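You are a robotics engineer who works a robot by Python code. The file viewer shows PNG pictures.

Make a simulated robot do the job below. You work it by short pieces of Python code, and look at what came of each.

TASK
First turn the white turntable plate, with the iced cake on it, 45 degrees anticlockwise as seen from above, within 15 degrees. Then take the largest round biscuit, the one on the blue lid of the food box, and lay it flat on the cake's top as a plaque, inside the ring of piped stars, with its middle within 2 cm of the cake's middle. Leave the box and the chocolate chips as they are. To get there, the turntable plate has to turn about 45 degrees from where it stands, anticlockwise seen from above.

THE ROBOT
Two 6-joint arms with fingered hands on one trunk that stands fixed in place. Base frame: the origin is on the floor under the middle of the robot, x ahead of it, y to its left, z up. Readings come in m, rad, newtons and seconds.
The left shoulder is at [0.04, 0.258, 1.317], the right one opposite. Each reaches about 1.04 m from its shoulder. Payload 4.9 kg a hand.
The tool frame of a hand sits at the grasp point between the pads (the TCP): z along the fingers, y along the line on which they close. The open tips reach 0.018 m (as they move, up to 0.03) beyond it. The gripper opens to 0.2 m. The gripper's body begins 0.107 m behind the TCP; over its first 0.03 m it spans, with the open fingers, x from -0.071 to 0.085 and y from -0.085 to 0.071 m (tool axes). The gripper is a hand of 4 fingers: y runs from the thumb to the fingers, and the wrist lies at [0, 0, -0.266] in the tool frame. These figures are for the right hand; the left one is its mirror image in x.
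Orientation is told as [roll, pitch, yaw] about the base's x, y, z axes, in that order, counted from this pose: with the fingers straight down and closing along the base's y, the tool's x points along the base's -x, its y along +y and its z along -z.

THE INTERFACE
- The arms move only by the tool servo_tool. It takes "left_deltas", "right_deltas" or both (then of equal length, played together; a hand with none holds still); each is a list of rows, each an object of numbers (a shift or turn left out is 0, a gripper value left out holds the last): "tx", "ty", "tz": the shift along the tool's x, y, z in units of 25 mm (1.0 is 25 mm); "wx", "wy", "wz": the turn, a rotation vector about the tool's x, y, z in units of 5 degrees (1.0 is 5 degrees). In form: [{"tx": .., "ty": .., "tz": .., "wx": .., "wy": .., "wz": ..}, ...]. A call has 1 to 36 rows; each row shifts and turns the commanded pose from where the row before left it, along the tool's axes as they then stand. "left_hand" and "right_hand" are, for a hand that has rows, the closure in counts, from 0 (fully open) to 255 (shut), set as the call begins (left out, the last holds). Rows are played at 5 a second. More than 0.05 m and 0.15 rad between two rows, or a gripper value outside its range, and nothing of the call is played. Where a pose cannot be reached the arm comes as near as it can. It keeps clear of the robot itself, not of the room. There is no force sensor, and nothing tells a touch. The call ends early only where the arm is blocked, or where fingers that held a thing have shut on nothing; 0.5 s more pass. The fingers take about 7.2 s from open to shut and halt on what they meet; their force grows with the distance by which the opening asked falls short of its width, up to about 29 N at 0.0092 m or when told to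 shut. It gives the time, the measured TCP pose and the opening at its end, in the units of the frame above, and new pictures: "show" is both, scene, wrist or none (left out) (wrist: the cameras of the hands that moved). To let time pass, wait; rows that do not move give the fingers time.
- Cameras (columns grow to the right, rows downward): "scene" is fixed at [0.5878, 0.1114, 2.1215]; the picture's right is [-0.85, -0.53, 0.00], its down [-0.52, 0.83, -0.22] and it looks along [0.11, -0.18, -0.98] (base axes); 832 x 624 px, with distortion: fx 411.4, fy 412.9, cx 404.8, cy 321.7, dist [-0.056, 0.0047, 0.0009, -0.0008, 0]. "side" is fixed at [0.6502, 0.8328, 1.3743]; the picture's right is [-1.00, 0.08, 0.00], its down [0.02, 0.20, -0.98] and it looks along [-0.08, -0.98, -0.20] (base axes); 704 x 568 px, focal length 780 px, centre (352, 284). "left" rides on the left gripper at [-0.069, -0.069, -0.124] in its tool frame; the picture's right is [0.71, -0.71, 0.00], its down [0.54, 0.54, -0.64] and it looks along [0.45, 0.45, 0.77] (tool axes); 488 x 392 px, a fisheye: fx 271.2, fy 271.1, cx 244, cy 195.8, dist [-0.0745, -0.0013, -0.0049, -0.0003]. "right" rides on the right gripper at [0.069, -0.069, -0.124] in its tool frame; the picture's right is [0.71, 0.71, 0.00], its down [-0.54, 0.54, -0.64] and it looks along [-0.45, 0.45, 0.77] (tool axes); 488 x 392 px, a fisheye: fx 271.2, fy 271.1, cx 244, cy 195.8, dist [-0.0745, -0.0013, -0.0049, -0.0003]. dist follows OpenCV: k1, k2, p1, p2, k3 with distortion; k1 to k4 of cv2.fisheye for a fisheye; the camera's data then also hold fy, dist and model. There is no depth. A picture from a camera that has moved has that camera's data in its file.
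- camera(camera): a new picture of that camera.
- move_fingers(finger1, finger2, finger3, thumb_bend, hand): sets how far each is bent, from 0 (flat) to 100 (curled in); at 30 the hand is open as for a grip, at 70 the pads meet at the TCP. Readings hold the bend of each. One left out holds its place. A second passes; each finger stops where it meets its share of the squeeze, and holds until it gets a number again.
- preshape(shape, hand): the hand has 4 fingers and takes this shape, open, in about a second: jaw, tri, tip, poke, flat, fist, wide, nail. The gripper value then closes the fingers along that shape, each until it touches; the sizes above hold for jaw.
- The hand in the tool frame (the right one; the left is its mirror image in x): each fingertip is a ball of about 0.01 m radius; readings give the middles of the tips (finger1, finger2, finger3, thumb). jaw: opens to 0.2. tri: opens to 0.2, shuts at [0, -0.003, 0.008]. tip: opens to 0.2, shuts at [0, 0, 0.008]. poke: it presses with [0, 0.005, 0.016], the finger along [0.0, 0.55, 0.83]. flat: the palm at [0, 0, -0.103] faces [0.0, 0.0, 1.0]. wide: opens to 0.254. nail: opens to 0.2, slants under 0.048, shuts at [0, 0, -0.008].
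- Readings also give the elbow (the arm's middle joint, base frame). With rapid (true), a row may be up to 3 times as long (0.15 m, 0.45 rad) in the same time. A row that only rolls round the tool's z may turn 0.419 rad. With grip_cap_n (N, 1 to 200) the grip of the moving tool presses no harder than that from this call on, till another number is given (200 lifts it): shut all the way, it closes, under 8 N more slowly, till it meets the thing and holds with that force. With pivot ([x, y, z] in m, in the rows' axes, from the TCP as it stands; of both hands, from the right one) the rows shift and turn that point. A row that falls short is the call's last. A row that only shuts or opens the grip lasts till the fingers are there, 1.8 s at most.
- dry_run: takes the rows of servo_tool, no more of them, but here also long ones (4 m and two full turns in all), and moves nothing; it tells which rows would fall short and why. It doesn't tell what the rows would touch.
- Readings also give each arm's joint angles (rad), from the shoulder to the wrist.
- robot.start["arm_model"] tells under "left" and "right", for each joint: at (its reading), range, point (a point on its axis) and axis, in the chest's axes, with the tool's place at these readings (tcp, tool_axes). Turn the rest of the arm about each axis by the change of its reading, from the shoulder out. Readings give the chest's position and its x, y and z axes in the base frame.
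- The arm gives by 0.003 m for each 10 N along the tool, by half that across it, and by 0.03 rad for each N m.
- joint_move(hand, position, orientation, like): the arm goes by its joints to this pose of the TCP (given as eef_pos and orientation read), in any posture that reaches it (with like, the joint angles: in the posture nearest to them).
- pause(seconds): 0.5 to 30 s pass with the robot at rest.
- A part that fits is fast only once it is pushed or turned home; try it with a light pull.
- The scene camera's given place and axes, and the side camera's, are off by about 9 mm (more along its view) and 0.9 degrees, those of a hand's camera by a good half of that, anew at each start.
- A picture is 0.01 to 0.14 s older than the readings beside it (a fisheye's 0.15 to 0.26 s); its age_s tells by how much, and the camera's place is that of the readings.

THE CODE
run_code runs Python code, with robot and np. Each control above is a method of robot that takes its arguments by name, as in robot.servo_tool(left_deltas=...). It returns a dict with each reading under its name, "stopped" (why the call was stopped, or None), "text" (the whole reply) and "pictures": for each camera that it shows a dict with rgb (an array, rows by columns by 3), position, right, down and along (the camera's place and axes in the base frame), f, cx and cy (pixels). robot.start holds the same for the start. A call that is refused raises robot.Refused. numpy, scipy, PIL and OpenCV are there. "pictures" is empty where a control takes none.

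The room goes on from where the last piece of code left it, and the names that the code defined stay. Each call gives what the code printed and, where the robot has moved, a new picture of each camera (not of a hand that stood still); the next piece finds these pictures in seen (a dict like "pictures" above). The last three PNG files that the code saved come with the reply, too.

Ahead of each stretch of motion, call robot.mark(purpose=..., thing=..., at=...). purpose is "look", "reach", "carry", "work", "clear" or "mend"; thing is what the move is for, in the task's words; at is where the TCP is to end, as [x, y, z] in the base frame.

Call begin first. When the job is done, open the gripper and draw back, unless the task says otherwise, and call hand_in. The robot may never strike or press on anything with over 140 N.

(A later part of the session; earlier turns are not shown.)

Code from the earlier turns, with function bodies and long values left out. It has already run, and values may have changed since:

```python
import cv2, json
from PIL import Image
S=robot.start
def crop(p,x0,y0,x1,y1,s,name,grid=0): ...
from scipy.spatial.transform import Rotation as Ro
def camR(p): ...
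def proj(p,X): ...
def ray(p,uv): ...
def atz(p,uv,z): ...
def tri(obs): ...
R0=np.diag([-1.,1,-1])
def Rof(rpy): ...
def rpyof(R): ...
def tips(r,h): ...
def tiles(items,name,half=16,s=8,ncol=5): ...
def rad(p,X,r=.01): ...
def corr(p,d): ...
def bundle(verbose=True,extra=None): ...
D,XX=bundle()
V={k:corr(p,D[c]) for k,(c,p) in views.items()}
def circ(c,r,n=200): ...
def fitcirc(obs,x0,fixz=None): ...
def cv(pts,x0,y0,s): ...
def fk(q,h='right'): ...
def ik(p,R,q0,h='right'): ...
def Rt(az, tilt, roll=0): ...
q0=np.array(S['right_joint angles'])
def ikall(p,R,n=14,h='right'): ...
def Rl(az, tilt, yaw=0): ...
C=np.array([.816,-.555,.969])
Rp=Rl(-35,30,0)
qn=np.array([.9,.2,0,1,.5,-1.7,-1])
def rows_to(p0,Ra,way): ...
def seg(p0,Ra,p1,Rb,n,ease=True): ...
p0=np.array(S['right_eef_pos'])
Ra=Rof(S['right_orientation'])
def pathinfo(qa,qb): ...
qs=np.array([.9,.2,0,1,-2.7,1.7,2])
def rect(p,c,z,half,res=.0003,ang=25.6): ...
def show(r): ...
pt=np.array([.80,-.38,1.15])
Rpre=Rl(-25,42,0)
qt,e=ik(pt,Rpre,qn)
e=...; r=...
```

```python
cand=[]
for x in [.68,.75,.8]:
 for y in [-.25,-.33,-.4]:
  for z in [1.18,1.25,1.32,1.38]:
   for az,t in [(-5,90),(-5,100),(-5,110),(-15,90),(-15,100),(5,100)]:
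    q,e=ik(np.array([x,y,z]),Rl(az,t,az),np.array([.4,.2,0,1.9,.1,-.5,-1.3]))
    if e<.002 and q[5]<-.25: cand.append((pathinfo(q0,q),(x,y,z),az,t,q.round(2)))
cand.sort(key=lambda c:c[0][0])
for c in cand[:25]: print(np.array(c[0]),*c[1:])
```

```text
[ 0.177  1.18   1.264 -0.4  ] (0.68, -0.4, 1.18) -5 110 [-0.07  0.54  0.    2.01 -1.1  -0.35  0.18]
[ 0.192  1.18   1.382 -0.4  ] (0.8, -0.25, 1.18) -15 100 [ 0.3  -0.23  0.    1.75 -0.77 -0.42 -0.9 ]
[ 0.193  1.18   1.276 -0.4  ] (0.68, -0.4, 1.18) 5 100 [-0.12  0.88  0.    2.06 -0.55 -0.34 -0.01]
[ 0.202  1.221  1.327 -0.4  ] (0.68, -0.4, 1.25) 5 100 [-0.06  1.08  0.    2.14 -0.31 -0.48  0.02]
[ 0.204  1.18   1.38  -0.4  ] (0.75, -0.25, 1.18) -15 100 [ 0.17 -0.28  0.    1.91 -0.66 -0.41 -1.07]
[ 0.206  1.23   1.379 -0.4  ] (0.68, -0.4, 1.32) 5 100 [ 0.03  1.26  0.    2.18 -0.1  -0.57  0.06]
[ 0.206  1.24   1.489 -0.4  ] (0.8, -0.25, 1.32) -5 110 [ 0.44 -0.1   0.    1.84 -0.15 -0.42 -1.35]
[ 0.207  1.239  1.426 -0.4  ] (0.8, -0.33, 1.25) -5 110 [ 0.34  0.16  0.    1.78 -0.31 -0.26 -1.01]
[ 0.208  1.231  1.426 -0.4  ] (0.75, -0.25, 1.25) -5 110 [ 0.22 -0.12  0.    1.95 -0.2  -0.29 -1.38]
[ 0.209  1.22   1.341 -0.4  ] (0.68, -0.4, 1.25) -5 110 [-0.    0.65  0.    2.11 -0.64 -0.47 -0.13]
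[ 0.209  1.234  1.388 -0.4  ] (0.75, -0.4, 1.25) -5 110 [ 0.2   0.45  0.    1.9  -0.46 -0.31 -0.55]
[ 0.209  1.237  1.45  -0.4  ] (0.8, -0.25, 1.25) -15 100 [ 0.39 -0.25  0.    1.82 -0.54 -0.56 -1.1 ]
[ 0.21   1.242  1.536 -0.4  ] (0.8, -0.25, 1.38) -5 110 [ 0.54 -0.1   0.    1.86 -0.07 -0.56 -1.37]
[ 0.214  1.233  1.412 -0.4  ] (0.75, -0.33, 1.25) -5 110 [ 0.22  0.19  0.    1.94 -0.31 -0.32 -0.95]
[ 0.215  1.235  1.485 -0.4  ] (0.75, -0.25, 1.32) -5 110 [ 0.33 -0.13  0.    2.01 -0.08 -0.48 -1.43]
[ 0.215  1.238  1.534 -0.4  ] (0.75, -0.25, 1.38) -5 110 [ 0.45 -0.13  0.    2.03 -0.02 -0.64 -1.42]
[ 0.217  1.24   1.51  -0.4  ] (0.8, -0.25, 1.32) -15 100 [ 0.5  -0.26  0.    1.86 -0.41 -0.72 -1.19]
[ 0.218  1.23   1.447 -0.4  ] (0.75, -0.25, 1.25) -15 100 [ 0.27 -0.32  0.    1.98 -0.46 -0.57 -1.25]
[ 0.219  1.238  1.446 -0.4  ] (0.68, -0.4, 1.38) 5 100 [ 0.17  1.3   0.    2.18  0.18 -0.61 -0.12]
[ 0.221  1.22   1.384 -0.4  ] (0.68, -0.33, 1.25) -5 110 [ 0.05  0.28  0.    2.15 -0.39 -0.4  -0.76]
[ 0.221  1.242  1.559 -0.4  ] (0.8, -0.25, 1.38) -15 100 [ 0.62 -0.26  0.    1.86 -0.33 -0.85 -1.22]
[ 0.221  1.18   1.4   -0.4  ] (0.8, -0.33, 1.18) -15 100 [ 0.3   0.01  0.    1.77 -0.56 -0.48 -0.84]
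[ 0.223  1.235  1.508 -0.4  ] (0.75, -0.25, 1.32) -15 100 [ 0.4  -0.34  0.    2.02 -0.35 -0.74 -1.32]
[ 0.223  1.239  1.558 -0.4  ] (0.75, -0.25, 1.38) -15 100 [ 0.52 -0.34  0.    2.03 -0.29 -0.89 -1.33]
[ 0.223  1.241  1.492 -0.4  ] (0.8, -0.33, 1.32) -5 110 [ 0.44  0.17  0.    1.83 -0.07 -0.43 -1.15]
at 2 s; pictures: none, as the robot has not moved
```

```python
r=None
for p,az,t in [((.8,-.33,1.17),-20,60),((.8,-.33,1.17),-20,75),((.8,-.31,1.17),-18,88),((.8,-.3,1.17),-15,100),((.8,-.25,1.18),-15,100),((.8,-.27,1.18),-15,107),((.68,-.4,1.18),-5,110)]:
    R=Rl(az,t,az);q,e=ik(np.array(p),R,np.array([.4,.2,0,1.9,.1,-.5,-1.3]));print(p,az,t,q.round(2),round(e,4),np.array(pathinfo(q0,q)))
    try:
        r=robot.joint_move(hand='right',position=list(p),orientation=rpyof(R).tolist(),like=q.tolist());show(r);print(r['text']);break
    except robot.Refused as e: print('refused',e)
```

```text
(0.8, -0.33, 1.17) -20 60 [ 0.63 -0.02  0.    1.75  0.17 -1.64 -0.84] 0.0 [ 0.37   1.17   1.571 -0.477]
refused it found no way there; nothing moved
(0.8, -0.33, 1.17) -20 75 [ 0.47 -0.05  0.    1.82 -0.1  -1.21 -0.95] 0.0 [ 0.315  1.17   1.511 -0.417]
refused it found no way there; nothing moved
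(0.8, -0.31, 1.17) -18 88 [ 0.36 -0.1   0.    1.82 -0.36 -0.8  -0.99] 0.0 [ 0.263  1.17   1.45  -0.4  ]
refused it found no way there; nothing moved
(0.8, -0.3, 1.17) -15 100 [ 0.29 -0.08  0.    1.76 -0.67 -0.44 -0.84] 0.0 [ 0.209  1.17   1.385 -0.4  ]
refused it found no way there; nothing moved
(0.8, -0.25, 1.18) -15 100 [ 0.3  -0.23  0.    1.75 -0.77 -0.42 -0.9 ] 0.0 [ 0.192  1.18   1.382 -0.4  ]
refused it found no way there; nothing moved
(0.8, -0.27, 1.18) -15 107 [ 0.29 -0.15  0.    1.69 -1.23 -0.29 -0.43] 0.0 [ 0.143  1.18   1.329 -0.4  ]
refused it found no way there; nothing moved
(0.68, -0.4, 1.18) -5 110 [-0.07  0.54  0.    2.01 -1.1  -0.35  0.18] 0.0 [ 0.177  1.18   1.264 -0.4  ]
refused it found no way there; nothing moved
at 2 s; pictures: scene, side
```

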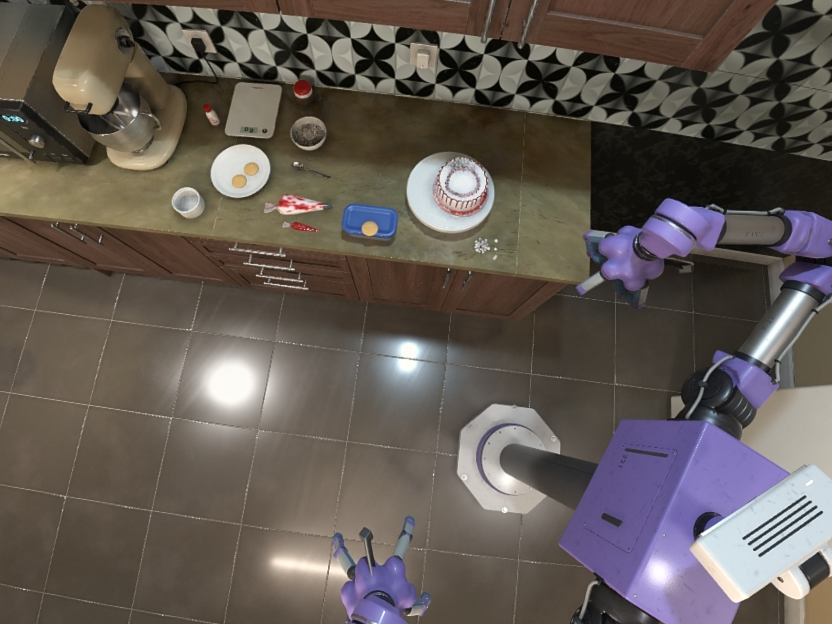

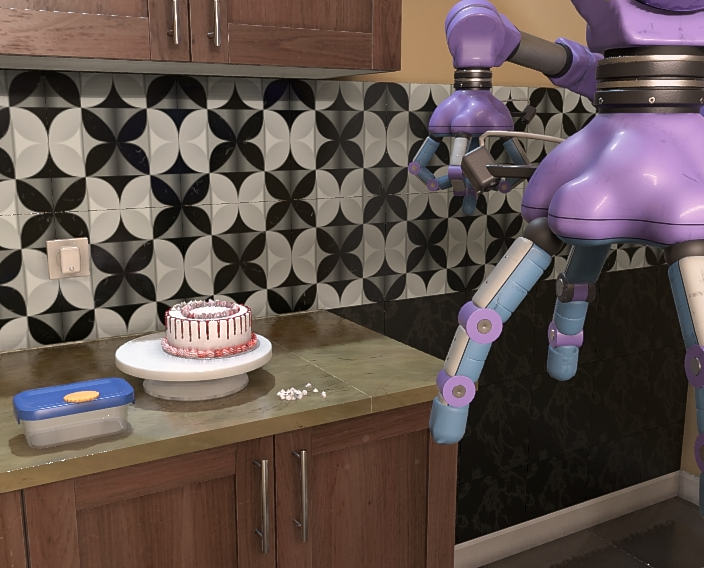

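```python
def pathinfo2(qa,qb):
    ss=np.linspace(0,1,21);F=[fk(qa+(qb-qa)*s) for s in ss]
    Ps=np.array([f[0] for f in F]);d=np.linalg.norm(Ps-Ps[0]-ss[:,None]*(Ps[-1]-Ps[0]),axis=1).max()
    w=Ro.from_matrix(F[0][1].T@F[-1][1]).as_rotvec()
    o=max(Ro.from_matrix(f[1].T@F[0][1]@Ro.from_rotvec(w*s).as_matrix()).magnitude() for f,s in zip(F,ss))
    return round(d,3),round(np.degrees(o)),round(np.degrees(np.linalg.norm(w)))
for q in [[0.29,-0.15,0,1.69,-1.23,-0.29,-0.43],[-0.07,0.54,0,2.01,-1.1,-0.35,0.18],[.1,.9,0,2.15,-1.2,.9,1.],[.15,.6,0,2.,-1.5,.6,.8],[.2,.5,0,1.9,-1.6,.4,.8],[.2,.5,0,1.9,-1.,.3,.2],[.2,.8,0,2.0,-1.8,1.,1.2],[.25,1.,0,2.1,-2,1.5,1.6]]:
    q=np.array(q);p,R,pts=fk(q);print(q,p.round(3),R[:,2].round(2),R[:,1].round(2),pts[[3,5]].round(2).tolist(),np.array(pathinfo(q0,q)),pathinfo2(q0,q))
d=robot.dry_run(right_deltas=[{'tx':-1}]);print(d.keys(),d['text'])
```

```text
[ 0.29 -0.15  0.    1.69 -1.23 -0.29 -0.43] [ 0.801 -0.269  1.178] [ 0.93 -0.24  0.29] [0.25 0.97 0.  ] [[0.18, -0.2, 0.97], [0.56, -0.2, 1.1]] [ 0.143  1.178  1.328 -0.4  ] (np.float64(0.159), 78, 107)
[-0.07  0.54  0.    2.01 -1.1  -0.35  0.18] [ 0.681 -0.4    1.179] [ 0.94 -0.08  0.34] [0.08 1.   0.01] [[0.05, -0.45, 1.0], [0.43, -0.38, 1.09]] [ 0.177  1.179  1.264 -0.4  ] (np.float64(0.186), 64, 111)
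[ 0.1   0.9   0.    2.15 -1.2   0.9   1.  ] [ 0.534 -0.156  1.253] [0.38 0.92 0.04] [-0.75  0.28  0.6 ] [[0.1, -0.55, 1.09], [0.43, -0.4, 1.24]] [ 0.054  1.198  1.253 -0.4  ] (np.float64(0.064), 23, 105)
[ 0.15  0.6   0.    2.   -1.5   0.6   0.8 ] [ 0.664 -0.217  1.242] [0.72 0.66 0.22] [-0.69  0.65  0.31] [[0.12, -0.47, 1.02], [0.47, -0.39, 1.18]] [ 0.048  1.206  1.245 -0.4  ] (np.float64(0.069), 32, 111)
[ 0.2  0.5  0.   1.9 -1.6  0.4  0.8] [ 0.723 -0.27   1.243] [0.84 0.45 0.3 ] [-0.53  0.8   0.27] [[0.14, -0.44, 1.0], [0.5, -0.39, 1.16]] [ 0.049  1.218  1.254 -0.4  ] (np.float64(0.077), 35, 112)
[ 0.2  0.5  0.   1.9 -1.   0.3  0.2] [ 0.709 -0.284  1.288] [0.79 0.4  0.47] [-0.53  0.82  0.2 ] [[0.14, -0.44, 1.0], [0.5, -0.39, 1.16]] [ 0.104  1.227  1.316 -0.4  ] (np.float64(0.114), 52, 122)
[ 0.2  0.8  0.   2.  -1.8  1.   1.2] [ 0.643 -0.232  1.18 ] [ 0.64  0.74 -0.21] [-0.59  0.65  0.48] [[0.12, -0.53, 1.07], [0.47, -0.43, 1.24]] [ 0.018  1.18   1.245 -0.4  ] (np.float64(0.031), 16, 89)
[ 0.25  1.    0.    2.1  -2.    1.5   1.6 ] [ 0.561 -0.255  1.142] [ 0.43  0.65 -0.63] [-0.24  0.75  0.61] [[0.12, -0.57, 1.13], [0.45, -0.43, 1.31]] [ 0.017  1.142  1.245 -0.4  ] (np.float64(0.018), 6, 59)
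dict_keys(['stopped', 'text', 'every row is in reach', 'right fingertips at the last pose, as now bent (base frame)', 'pictures']) every row is in reach
right fingertips at the last pose, as now bent (base frame): [[0.344, -0.396, 1.283], [0.389, -0.381, 1.28], [0.404, -0.426, 1.282], [0.375, -0.409, 1.238]]
at 2 s; pictures: scene, side
```

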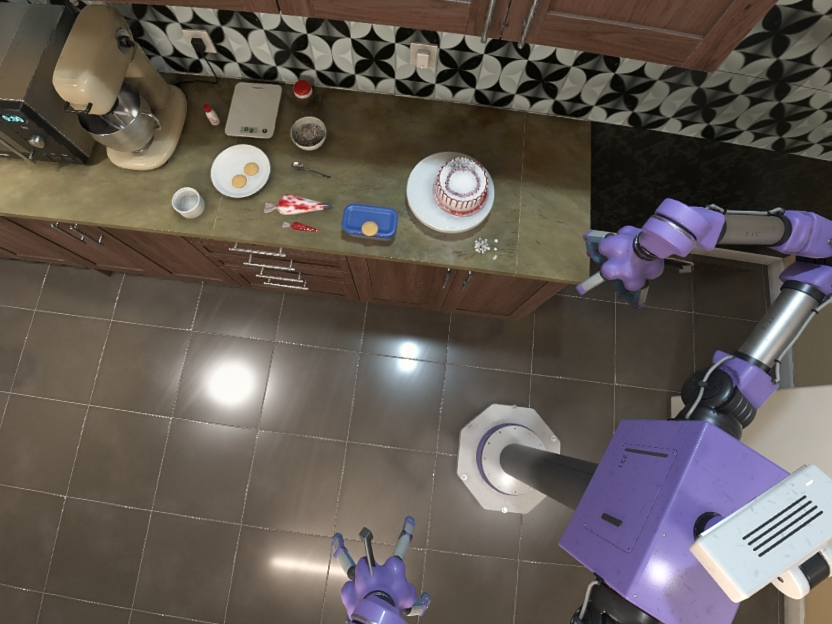

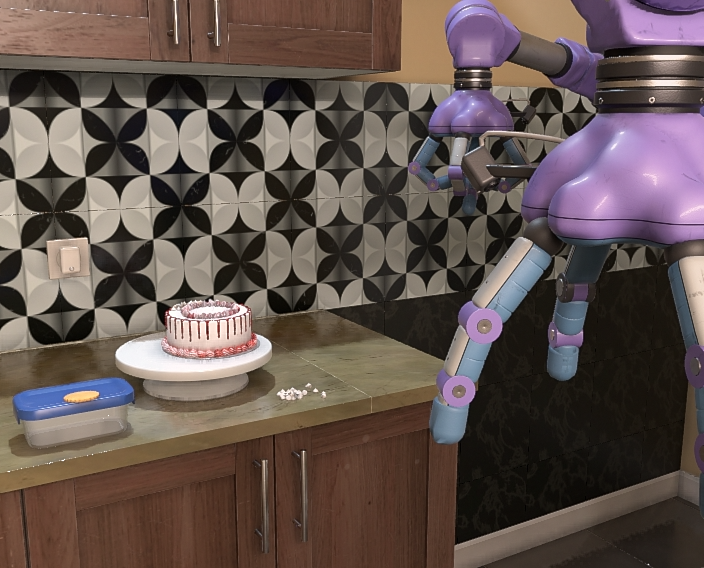

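```python
from scipy.interpolate import CubicSpline, PchipInterpolator
pt=np.array([.82,-.39,1.12]);Rpre=Rl(-28,40,0)
qt,e=ik(pt,Rpre,qn)
qm1=np.array([.2,.8,0,2.0,-1.7,1.,1.1]);qm2=np.array([.25,.3,0,1.8,-.7,0,-.4])
def orth(R): return Ro.from_matrix(R).as_matrix()
def qpath(qs,maxp=.04,maxr=.13):
    qs=np.array(qs);t=np.r_[0,np.cumsum(np.linalg.norm(np.diff(qs,axis=0),axis=1))]
    sp=PchipInterpolator(t,qs);T=np.linspace(0,t[-1],400);F=[fk(sp(s)) for s in T]
    c=np.r_[0,np.cumsum([max(np.linalg.norm(a[0]-b[0])/maxp,Ro.from_matrix(a[1].T@b[1]).magnitude()/maxr) for a,b in zip(F,F[1:])])]
    n=int(np.ceil(c[-1]));Q=[sp(np.interp(k*c[-1]/n,c,T)) for k in range(1,n+1)]
    return [(fk(q)[0],orth(fk(q)[1])) for q in Q],Q
way,Q=qpath([q0,qm1,qm2,qt]);print(len(way))
for (p,R),q in zip(way,Q): print(p.round(3),R[:,2].round(2),q.round(2))
if len(way)<=36: print(robot.dry_run(right_deltas=rows_to(p0,Ra,way))['text'])
```

```text
37
[ 0.375 -0.388  1.232] [ 0.05  0.08 -1.  ] [ 0.4   1.82  0.    2.23 -1.78  2.04  1.91]
[ 0.398 -0.374  1.219] [ 0.09  0.16 -0.98] [ 0.38  1.74  0.    2.21 -1.78  1.97  1.87]
[ 0.42  -0.358  1.208] [ 0.13  0.25 -0.96] [ 0.36  1.65  0.    2.2  -1.78  1.89  1.82]
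[ 0.442 -0.341  1.197] [ 0.17  0.34 -0.93] [ 0.34  1.57  0.    2.18 -1.77  1.82  1.78]
[ 0.463 -0.324  1.188] [ 0.21  0.42 -0.88] [ 0.32  1.48  0.    2.16 -1.77  1.74  1.72]
[ 0.484 -0.306  1.181] [ 0.25  0.51 -0.83] [ 0.3   1.4   0.    2.14 -1.77  1.66  1.67]
[ 0.504 -0.288  1.176] [ 0.29  0.58 -0.76] [ 0.28  1.31  0.    2.13 -1.76  1.58  1.61]
[ 0.524 -0.271  1.172] [ 0.33  0.65 -0.68] [ 0.26  1.22  0.    2.11 -1.75  1.49  1.55]
[ 0.544 -0.256  1.171] [ 0.38  0.71 -0.6 ] [ 0.24  1.14  0.    2.09 -1.75  1.41  1.48]
[ 0.563 -0.242  1.172] [ 0.42  0.75 -0.5 ] [ 0.23  1.06  0.    2.07 -1.74  1.32  1.41]
[ 0.583 -0.232  1.175] [ 0.47  0.78 -0.41] [ 0.22  0.98  0.    2.05 -1.73  1.23  1.33]
[ 0.602 -0.224  1.18 ] [ 0.52  0.8  -0.31] [ 0.21  0.9   0.    2.03 -1.72  1.14  1.24]
[ 0.621 -0.22   1.187] [ 0.57  0.79 -0.22] [ 0.2   0.84  0.    2.01 -1.71  1.05  1.16]
[ 0.638 -0.22   1.196] [ 0.62  0.78 -0.13] [ 0.2   0.78  0.    1.99 -1.69  0.97  1.06]
[ 0.653 -0.22   1.207] [ 0.65  0.76 -0.04] [ 0.2   0.72  0.    1.98 -1.66  0.88  0.96]
[ 0.665 -0.22   1.22 ] [0.68 0.73 0.05] [ 0.2   0.67  0.    1.96 -1.61  0.8   0.84]
[ 0.675 -0.222  1.234] [0.7  0.7  0.15] [ 0.2   0.62  0.    1.94 -1.55  0.72  0.7 ]
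[ 0.684 -0.226  1.248] [0.71 0.66 0.24] [ 0.21  0.57  0.    1.93 -1.46  0.64  0.55]
[ 0.693 -0.233  1.262] [0.73 0.6  0.33] [ 0.21  0.52  0.    1.91 -1.36  0.56  0.39]
[ 0.702 -0.244  1.274] [0.75 0.52 0.41] [ 0.22  0.47  0.    1.89 -1.25  0.47  0.22]
[ 0.714 -0.261  1.282] [0.77 0.43 0.48] [ 0.22  0.42  0.    1.87 -1.11  0.37  0.05]
[ 0.728 -0.281  1.283] [0.8  0.32 0.51] [ 0.23  0.38  0.    1.85 -0.98  0.27 -0.12]
[ 0.744 -0.305  1.274] [0.84 0.2  0.5 ] [ 0.24  0.34  0.    1.83 -0.84  0.15 -0.27]
[ 0.762 -0.328  1.256] [0.88 0.09 0.46] [ 0.25  0.31  0.    1.81 -0.72  0.03 -0.38]
[ 0.778 -0.35   1.233] [ 0.92 -0.01  0.4 ] [ 0.26  0.28  0.    1.78 -0.62 -0.1  -0.46]
[ 0.793 -0.37   1.21 ] [ 0.94 -0.1   0.32] [ 0.28  0.26  0.    1.75 -0.53 -0.23 -0.54]
[ 0.807 -0.386  1.188] [ 0.96 -0.18  0.22] [ 0.31  0.23  0.    1.73 -0.43 -0.37 -0.62]
[ 0.82  -0.398  1.166] [ 0.96 -0.25  0.11] [ 0.35  0.21  0.    1.7  -0.34 -0.51 -0.69]
[ 0.83  -0.406  1.146] [ 0.96 -0.29 -0.  ] [ 0.39  0.19  0.    1.67 -0.25 -0.66 -0.76]
[ 0.839 -0.41   1.129] [ 0.94 -0.32 -0.12] [ 0.44  0.17  0.    1.64 -0.15 -0.81 -0.82]
[ 0.845 -0.41   1.115] [ 0.91 -0.34 -0.23] [ 0.49  0.16  0.    1.6  -0.06 -0.97 -0.88]
[ 0.848 -0.407  1.104] [ 0.87 -0.34 -0.34] [ 0.54  0.14  0.    1.57  0.02 -1.13 -0.93]
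[ 0.849 -0.402  1.098] [ 0.83 -0.33 -0.45] [ 0.6   0.13  0.    1.54  0.11 -1.29 -0.97]
[ 0.846 -0.397  1.096] [ 0.77 -0.32 -0.54] [ 0.66  0.12  0.    1.51  0.19 -1.45 -1.  ]
[ 0.84  -0.392  1.1  ] [ 0.71 -0.31 -0.63] [ 0.72  0.12  0.    1.47  0.28 -1.62 -1.03]
[ 0.832 -0.389  1.107] [ 0.64 -0.3  -0.7 ] [ 0.79  0.11  0.    1.44  0.36 -1.79 -1.05]
[ 0.82 -0.39  1.12] [ 0.57 -0.3  -0.77] [ 0.85  0.11  0.    1.4   0.45 -1.97 -1.06]
at 2 s; pictures: none, as the robot has not moved
```

```python
qm1=np.array([.2,.8,0,2.0,-1.8,1.,1.1]);qm2=np.array([.25,.3,0,1.75,-.9,0,-.2])
way,Q=qpath([q0,qm1,qm2,qt],maxr=.135);print(len(way))
print(np.array([w[0] for w in way]).round(2)[::3])
print(robot.dry_run(right_deltas=rows_to(p0,Ra,way))['text'])
```

```text
35
[[ 0.38 -0.39  1.23]
 [ 0.45 -0.34  1.19]
 [ 0.51 -0.29  1.17]
 [ 0.58 -0.24  1.17]
 [ 0.64 -0.23  1.18]
 [ 0.69 -0.24  1.21]
 [ 0.73 -0.26  1.25]
 [ 0.77 -0.33  1.23]
 [ 0.81 -0.4   1.17]
 [ 0.84 -0.44  1.11]
 [ 0.84 -0.42  1.08]
 [ 0.83 -0.4   1.1 ]]
every row is in reach
right fingertips at the last pose, as now bent (base frame): [[0.772, -0.382, 1.131], [0.804, -0.348, 1.138], [0.826, -0.376, 1.168], [0.825, -0.39, 1.115]]
at 2 s; pictures: scene, side
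```

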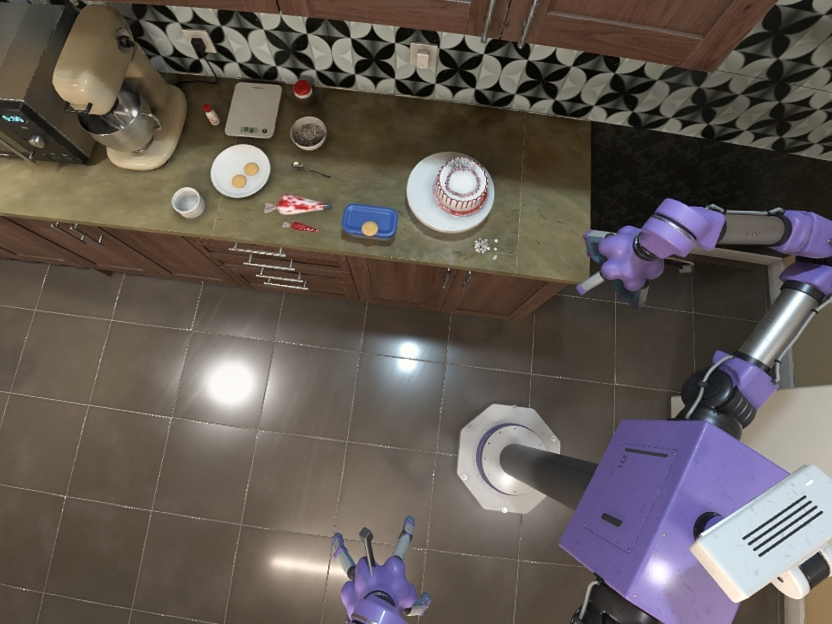

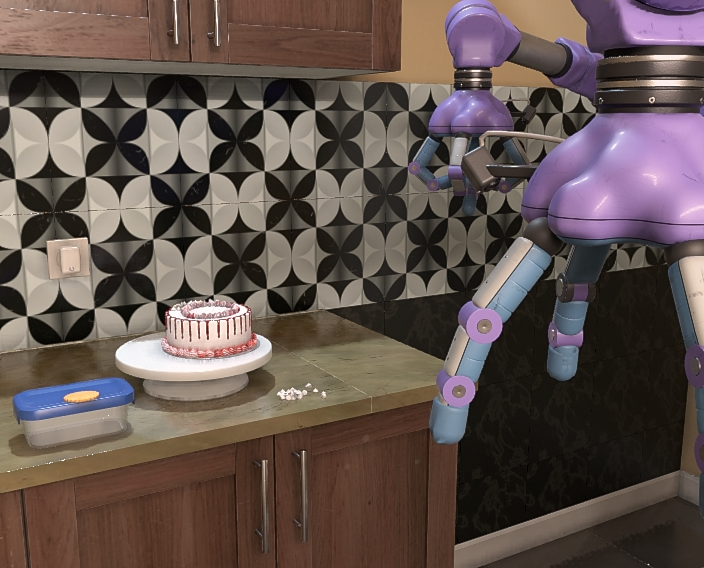

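```python
qm1=np.array([.25,.8,0,2.0,-1.8,1.,1.1]);qm2=np.array([.4,.22,0,1.72,-.9,0,-.2])
way,Q=qpath([q0,qm1,qm2,qt],maxr=.135);print(len(way))
camb=np.array([p+R@[.085,-.085,-.135] for p,R in way]);print(np.c_[np.array([w[0] for w in way]),camb].round(2)[::2])
rows=rows_to(p0,Ra,way)
d=robot.dry_run(right_deltas=rows);print(d['text'])
if 'every row is in reach' in d['text']:
    r=robot.servo_tool(right_deltas=rows);show(r);cur=way[-1]
```

```text
37
[[ 0.38 -0.39  1.23  0.26 -0.45  1.36]
 [ 0.42 -0.36  1.21  0.31 -0.46  1.31]
 [ 0.47 -0.33  1.19  0.36 -0.45  1.26]
 [ 0.51 -0.29  1.18  0.41 -0.44  1.21]
 [ 0.56 -0.26  1.18  0.46 -0.42  1.17]
 [ 0.6  -0.24  1.19  0.52 -0.39  1.14]
 [ 0.64 -0.23  1.21  0.57 -0.38  1.13]
 [ 0.68 -0.23  1.23  0.62 -0.37  1.13]
 [ 0.7  -0.23  1.26  0.66 -0.36  1.14]
 [ 0.73 -0.24  1.29  0.7  -0.36  1.16]
 [ 0.76 -0.27  1.32  0.72 -0.36  1.17]
 [ 0.79 -0.32  1.31  0.74 -0.39  1.16]
 [ 0.82 -0.37  1.29  0.73 -0.41  1.14]
 [ 0.85 -0.4   1.25  0.72 -0.43  1.12]
 [ 0.86 -0.42  1.2   0.71 -0.44  1.11]
 [ 0.87 -0.42  1.17  0.69 -0.43  1.12]
 [ 0.86 -0.41  1.14  0.68 -0.43  1.13]
 [ 0.84 -0.4   1.12  0.67 -0.43  1.16]
 [ 0.82 -0.39  1.12  0.67 -0.44  1.2 ]]
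Traceback (most recent call last):
  File "code16", line 6, in <module>
    d=robot.dry_run(right_deltas=rows);print(d['text'])
Refused: the rows must be a list of 1 to 36 entries
at 2 s; pictures: none, as the robot has not moved
```

```python
way,Q=qpath([q0,qm1,qm2,qt],maxr=.139);print(len(way))
rows=rows_to(p0,Ra,way)
d=robot.dry_run(right_deltas=rows);print(d['text'])
if 'every row is in reach' in d['text']:
    r=robot.servo_tool(right_deltas=rows);show(r);cur=way[-1]
```

```text
35
every row is in reach
right fingertips at the last pose, as now bent (base frame): [[0.772, -0.382, 1.131], [0.803, -0.348, 1.138], [0.826, -0.376, 1.168], [0.824, -0.39, 1.115]]
None 9.2 [0.8192, -0.3891, 1.1213] [-0.378, -0.606, 0.123] w 0.0004 [75.0, 75.0, 75.0, 81.0] 
 [[0.0349, -0.0002, -0.0393], [0.0007, 0.0348, -0.0387], [-0.0337, 0.0004, -0.0395], [-0.0006, 0.0, 0.0073]] [0.85, 0.11, 0.0, 1.408, 0.445, -1.967, -1.063]
at 9 s; pictures: scene, right, side
```

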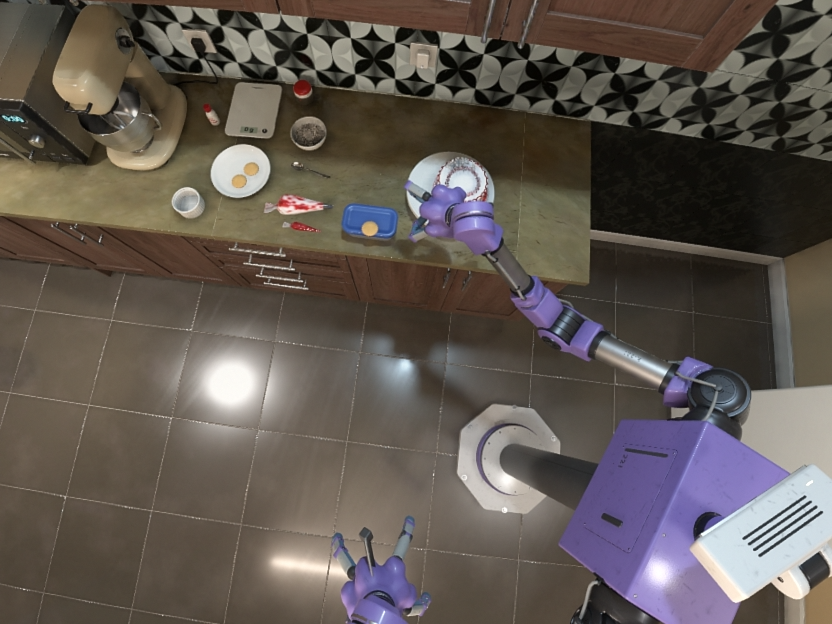

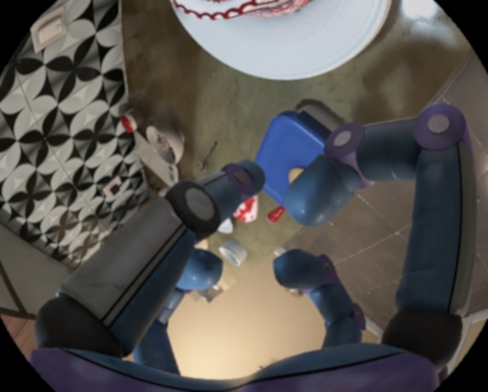

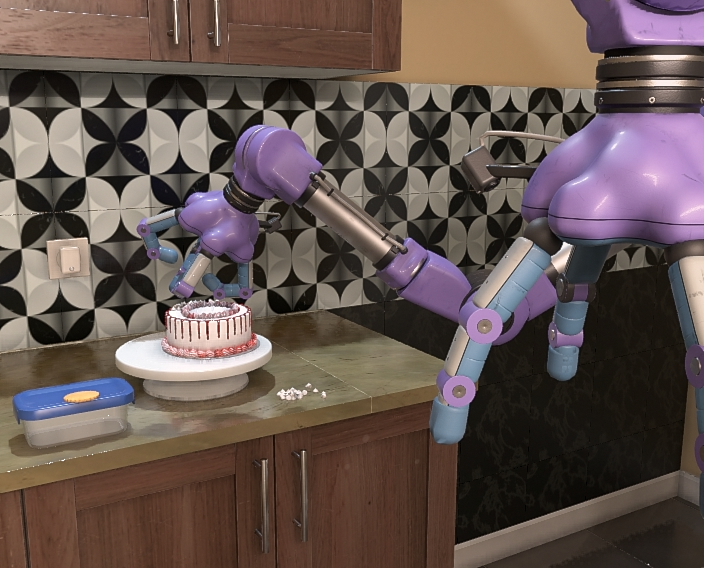

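```python
P1=dict(seen);r1=r
def toolcam(p,r):
    q=corr(p,D['right']);R=Rof(r['right_orientation']);t=np.array(r['right_eef_pos'])
    q['position']=R.T@(q['position']-t)
    for k in ['right','down','along']: q[k]=R.T@q[k]
    return q
tc=toolcam(P1['right'],r1)
def atp(p,uv,ax,val):
    d=ray(p,uv);return (p['position']+d*(val-p['position'][ax])/d[ax]).round(4)
print('f1 pip',atp(tc,(438,124),1,-.011),'dip',atp(tc,(343,139),1,-.01))
print('th pip',atp(tc,(199,207),0,.011),'dip',atp(tc,(240,179),0,.01))
print('open f1 pip',atp(tc,(442,123),1,-.011),'dip',atp(tc,(410,69),1,-.01))
crop(P1['side'],100,170,320,410,5,'a.png',10)
W=corr(P1['right'],D['right']);im=cv2.resize(W['rgb'],None,fx=3,fy=3,interpolation=cv2.INTER_CUBIC)
def draw(im,p,X,s,x0=0,y0=0,col=(0,255,0),rad=1):
    for u in proj(p,X): cv2.circle(im,(int((u[0]-x0+.5)*s),int((u[1]-y0+.5)*s)),rad,col,-1)
draw(im,W,circ(C,.1394),3);draw(im,W,circ([.7899,-.5693,1.035],.0748),3);draw(im,W,circ([.9574,-.3037,.9723],.025,40),3);draw(im,W,tips(r1,'right'),3,rad=3)
Image.fromarray(im).save('b.png')
print(proj(V['sd'],tips(r1,'right')))
```

```text
f1 pip [ 0.0895 -0.011  -0.0574] dip [ 0.0581 -0.01   -0.0306]
th pip [ 0.011  -0.0373 -0.0539] dip [ 0.01   -0.0184 -0.0195]
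open f1 pip [ 0.0909 -0.011  -0.0583] dip [ 0.104  -0.01   -0.0191]
[[209.25854017 278.74303316]
 [186.00130924 278.37669622]
 [171.42352566 255.70729755]
 [174.82888043 287.673427  ]]
at 9 s; pictures: a.png, b.png
```

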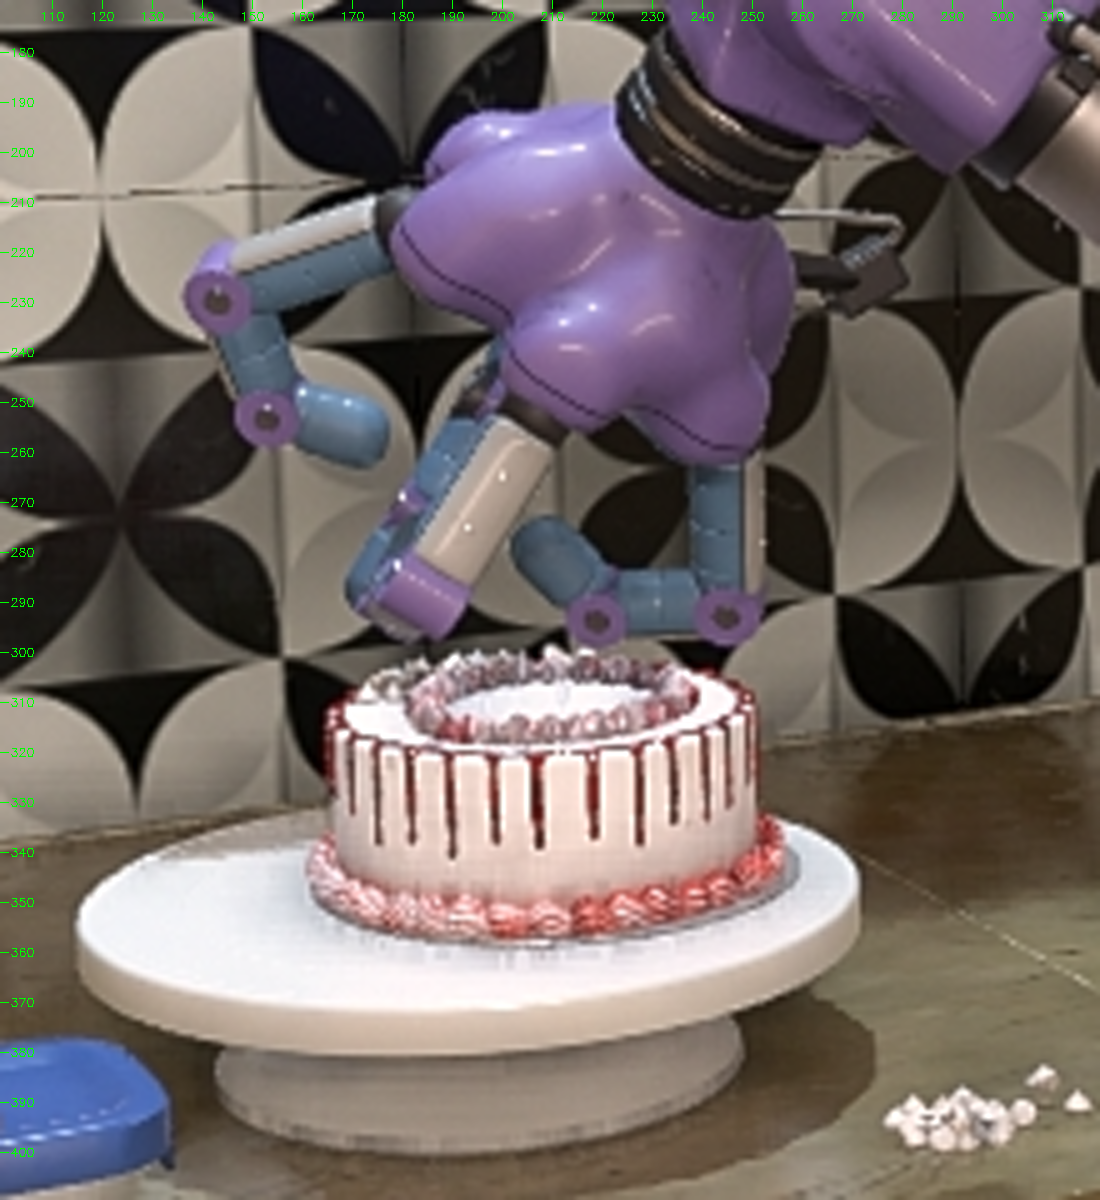

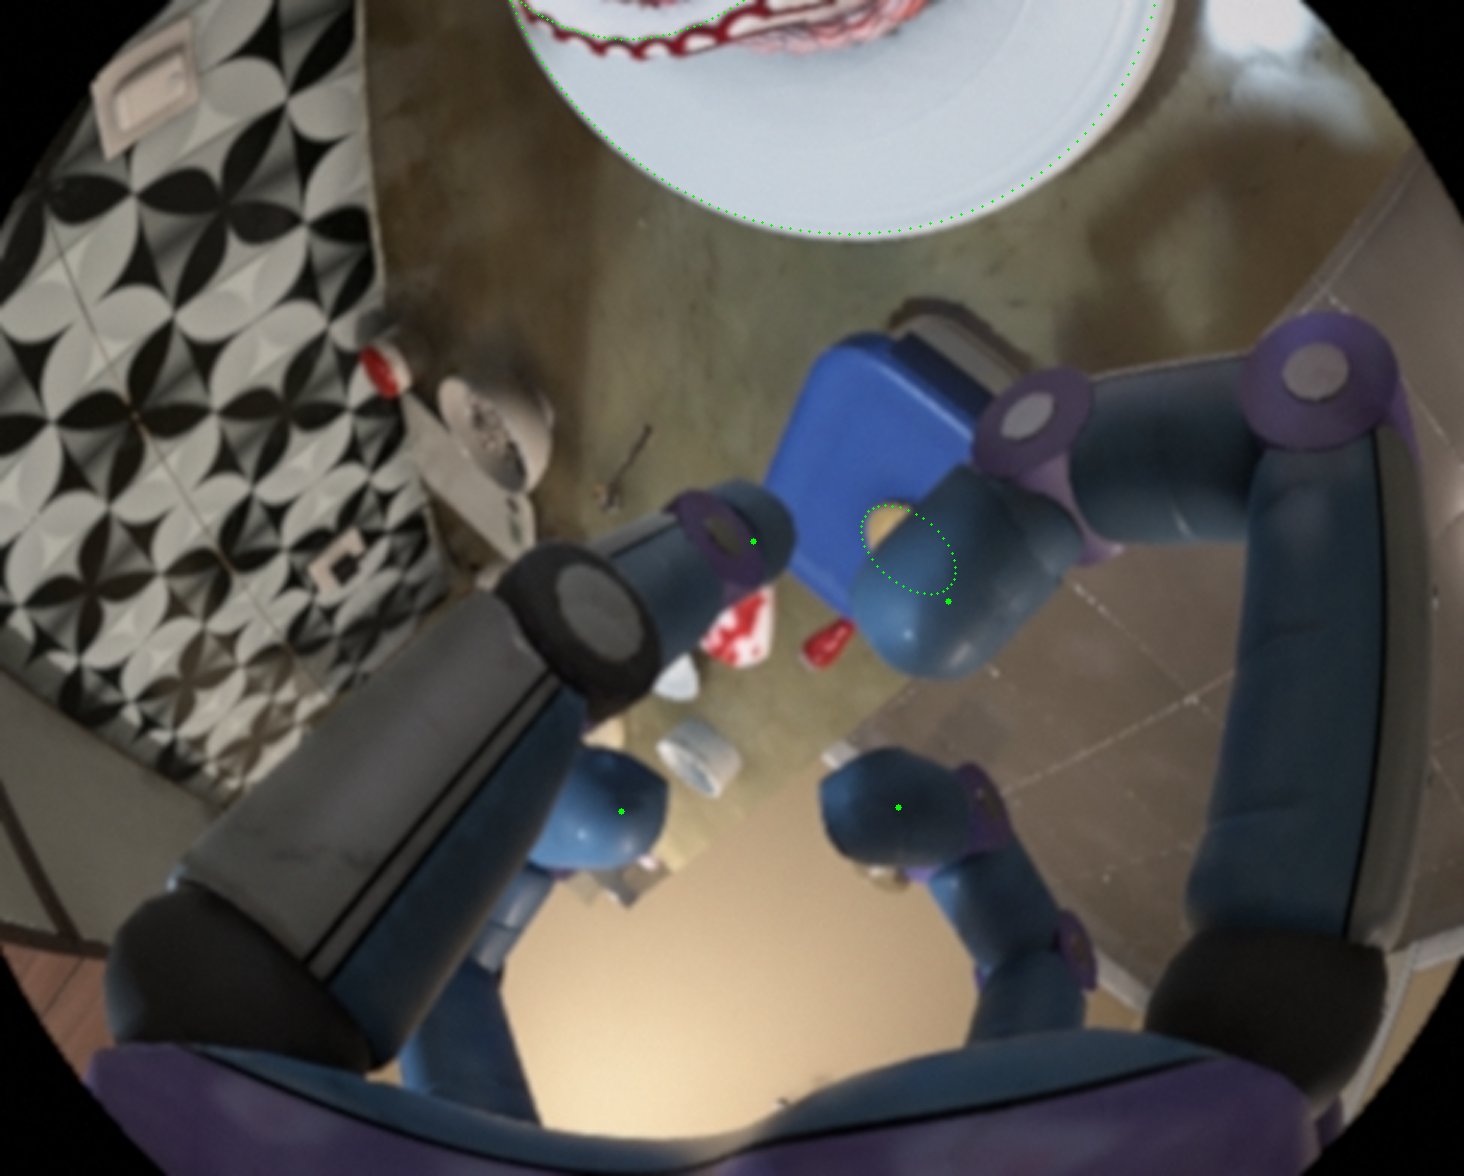

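```python
def go(way,**kw):
    global cur,r
    rows=rows_to(cur[0],cur[1],way)
    r=robot.servo_tool(right_deltas=rows,**kw);cur=way[-1]
    if r['stopped']: print('STOPPED',r['text'])
    return r
cur=(np.array(r['right_eef_pos']),cur[1])
print(rpyof(cur[1]))
Rp=Rl(-45,27,0);th=np.array([0,0,.0075])
def ptouch(a,h):
    return C+[.119*np.cos(np.radians(a)),.119*np.sin(np.radians(a)),.01+h]-Rp@th
go(seg(cur[0],cur[1],ptouch(72,.008),Rp,9));show(r);print(cur[0],tips(r,'right'))
```

```text
[-0.37526565 -0.6035244   0.11806128]
None 11.3 [0.8501, -0.4399, 0.9933] [-0.346, -0.326, 0.056] w 0.0004 [75.0, 75.0, 75.0, 81.0] 
 [[0.0349, -0.0002, -0.0393], [0.0007, 0.0348, -0.0387], [-0.0337, 0.0004, -0.0395], [-0.0006, 0.0, 0.0073]] [1.038, 0.143, 0.0, 0.792, 0.328, -1.763, -1.152]
[ 0.85036537 -0.43941663  0.99368255] [[ 0.80451122 -0.42929505  1.01721104]
 [ 0.83900356 -0.39458778  1.01638445]
 [ 0.86936576 -0.42502614  1.03916609]
 [ 0.85300195 -0.44221691  0.98698647]]
at 11 s; pictures: scene, right, side
```

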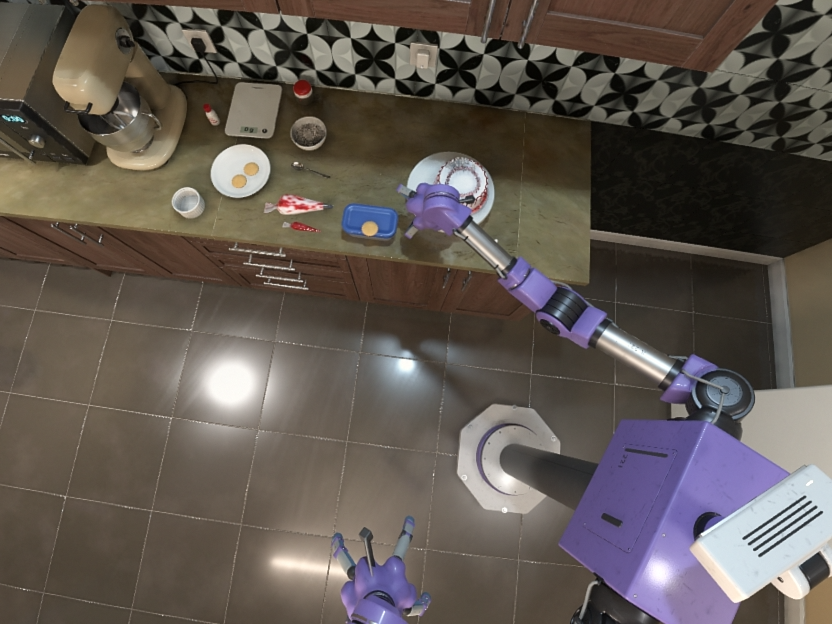

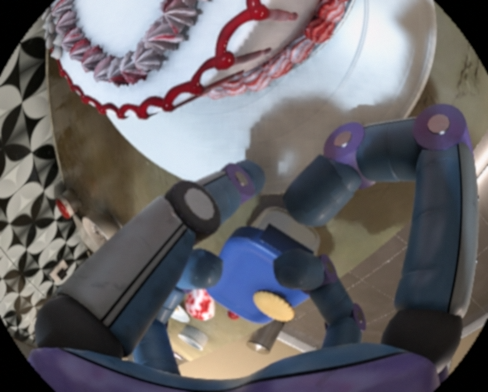

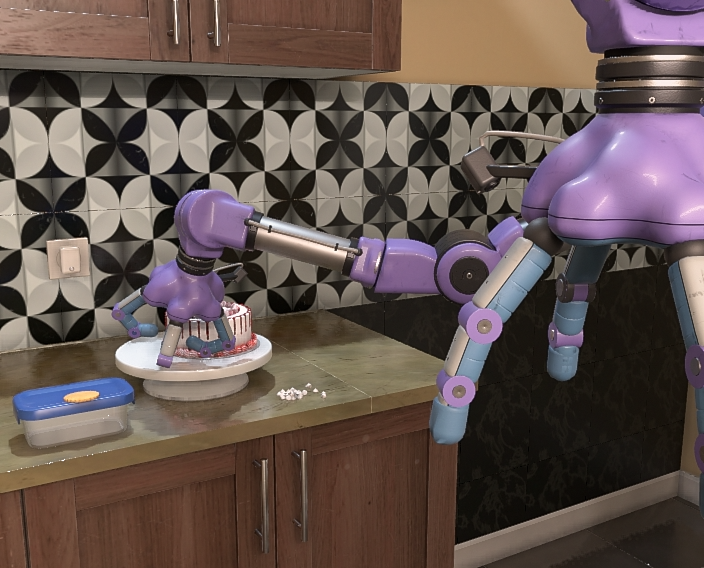

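```python
P2=dict(seen);r2=r
W=corr(P2['right'],D['right']);im=cv2.resize(W['rgb'],None,fx=3,fy=3,interpolation=cv2.INTER_CUBIC)
draw(im,W,circ(C,.1394),3);draw(im,W,circ([.7899,-.5693,1.035],.0748),3);draw(im,W,circ([.9574,-.3037,.9723],.025,40),3);draw(im,W,tips(r2,'right'),3,rad=3)
Image.fromarray(im).save('b.png')
crop(P2['right'],200,200,330,340,8,'c.png',10)
crop(P2['side'],100,240,290,410,6,'a.png',10)
```

```text
at 11 s; pictures: b.png, c.png, a.png
```

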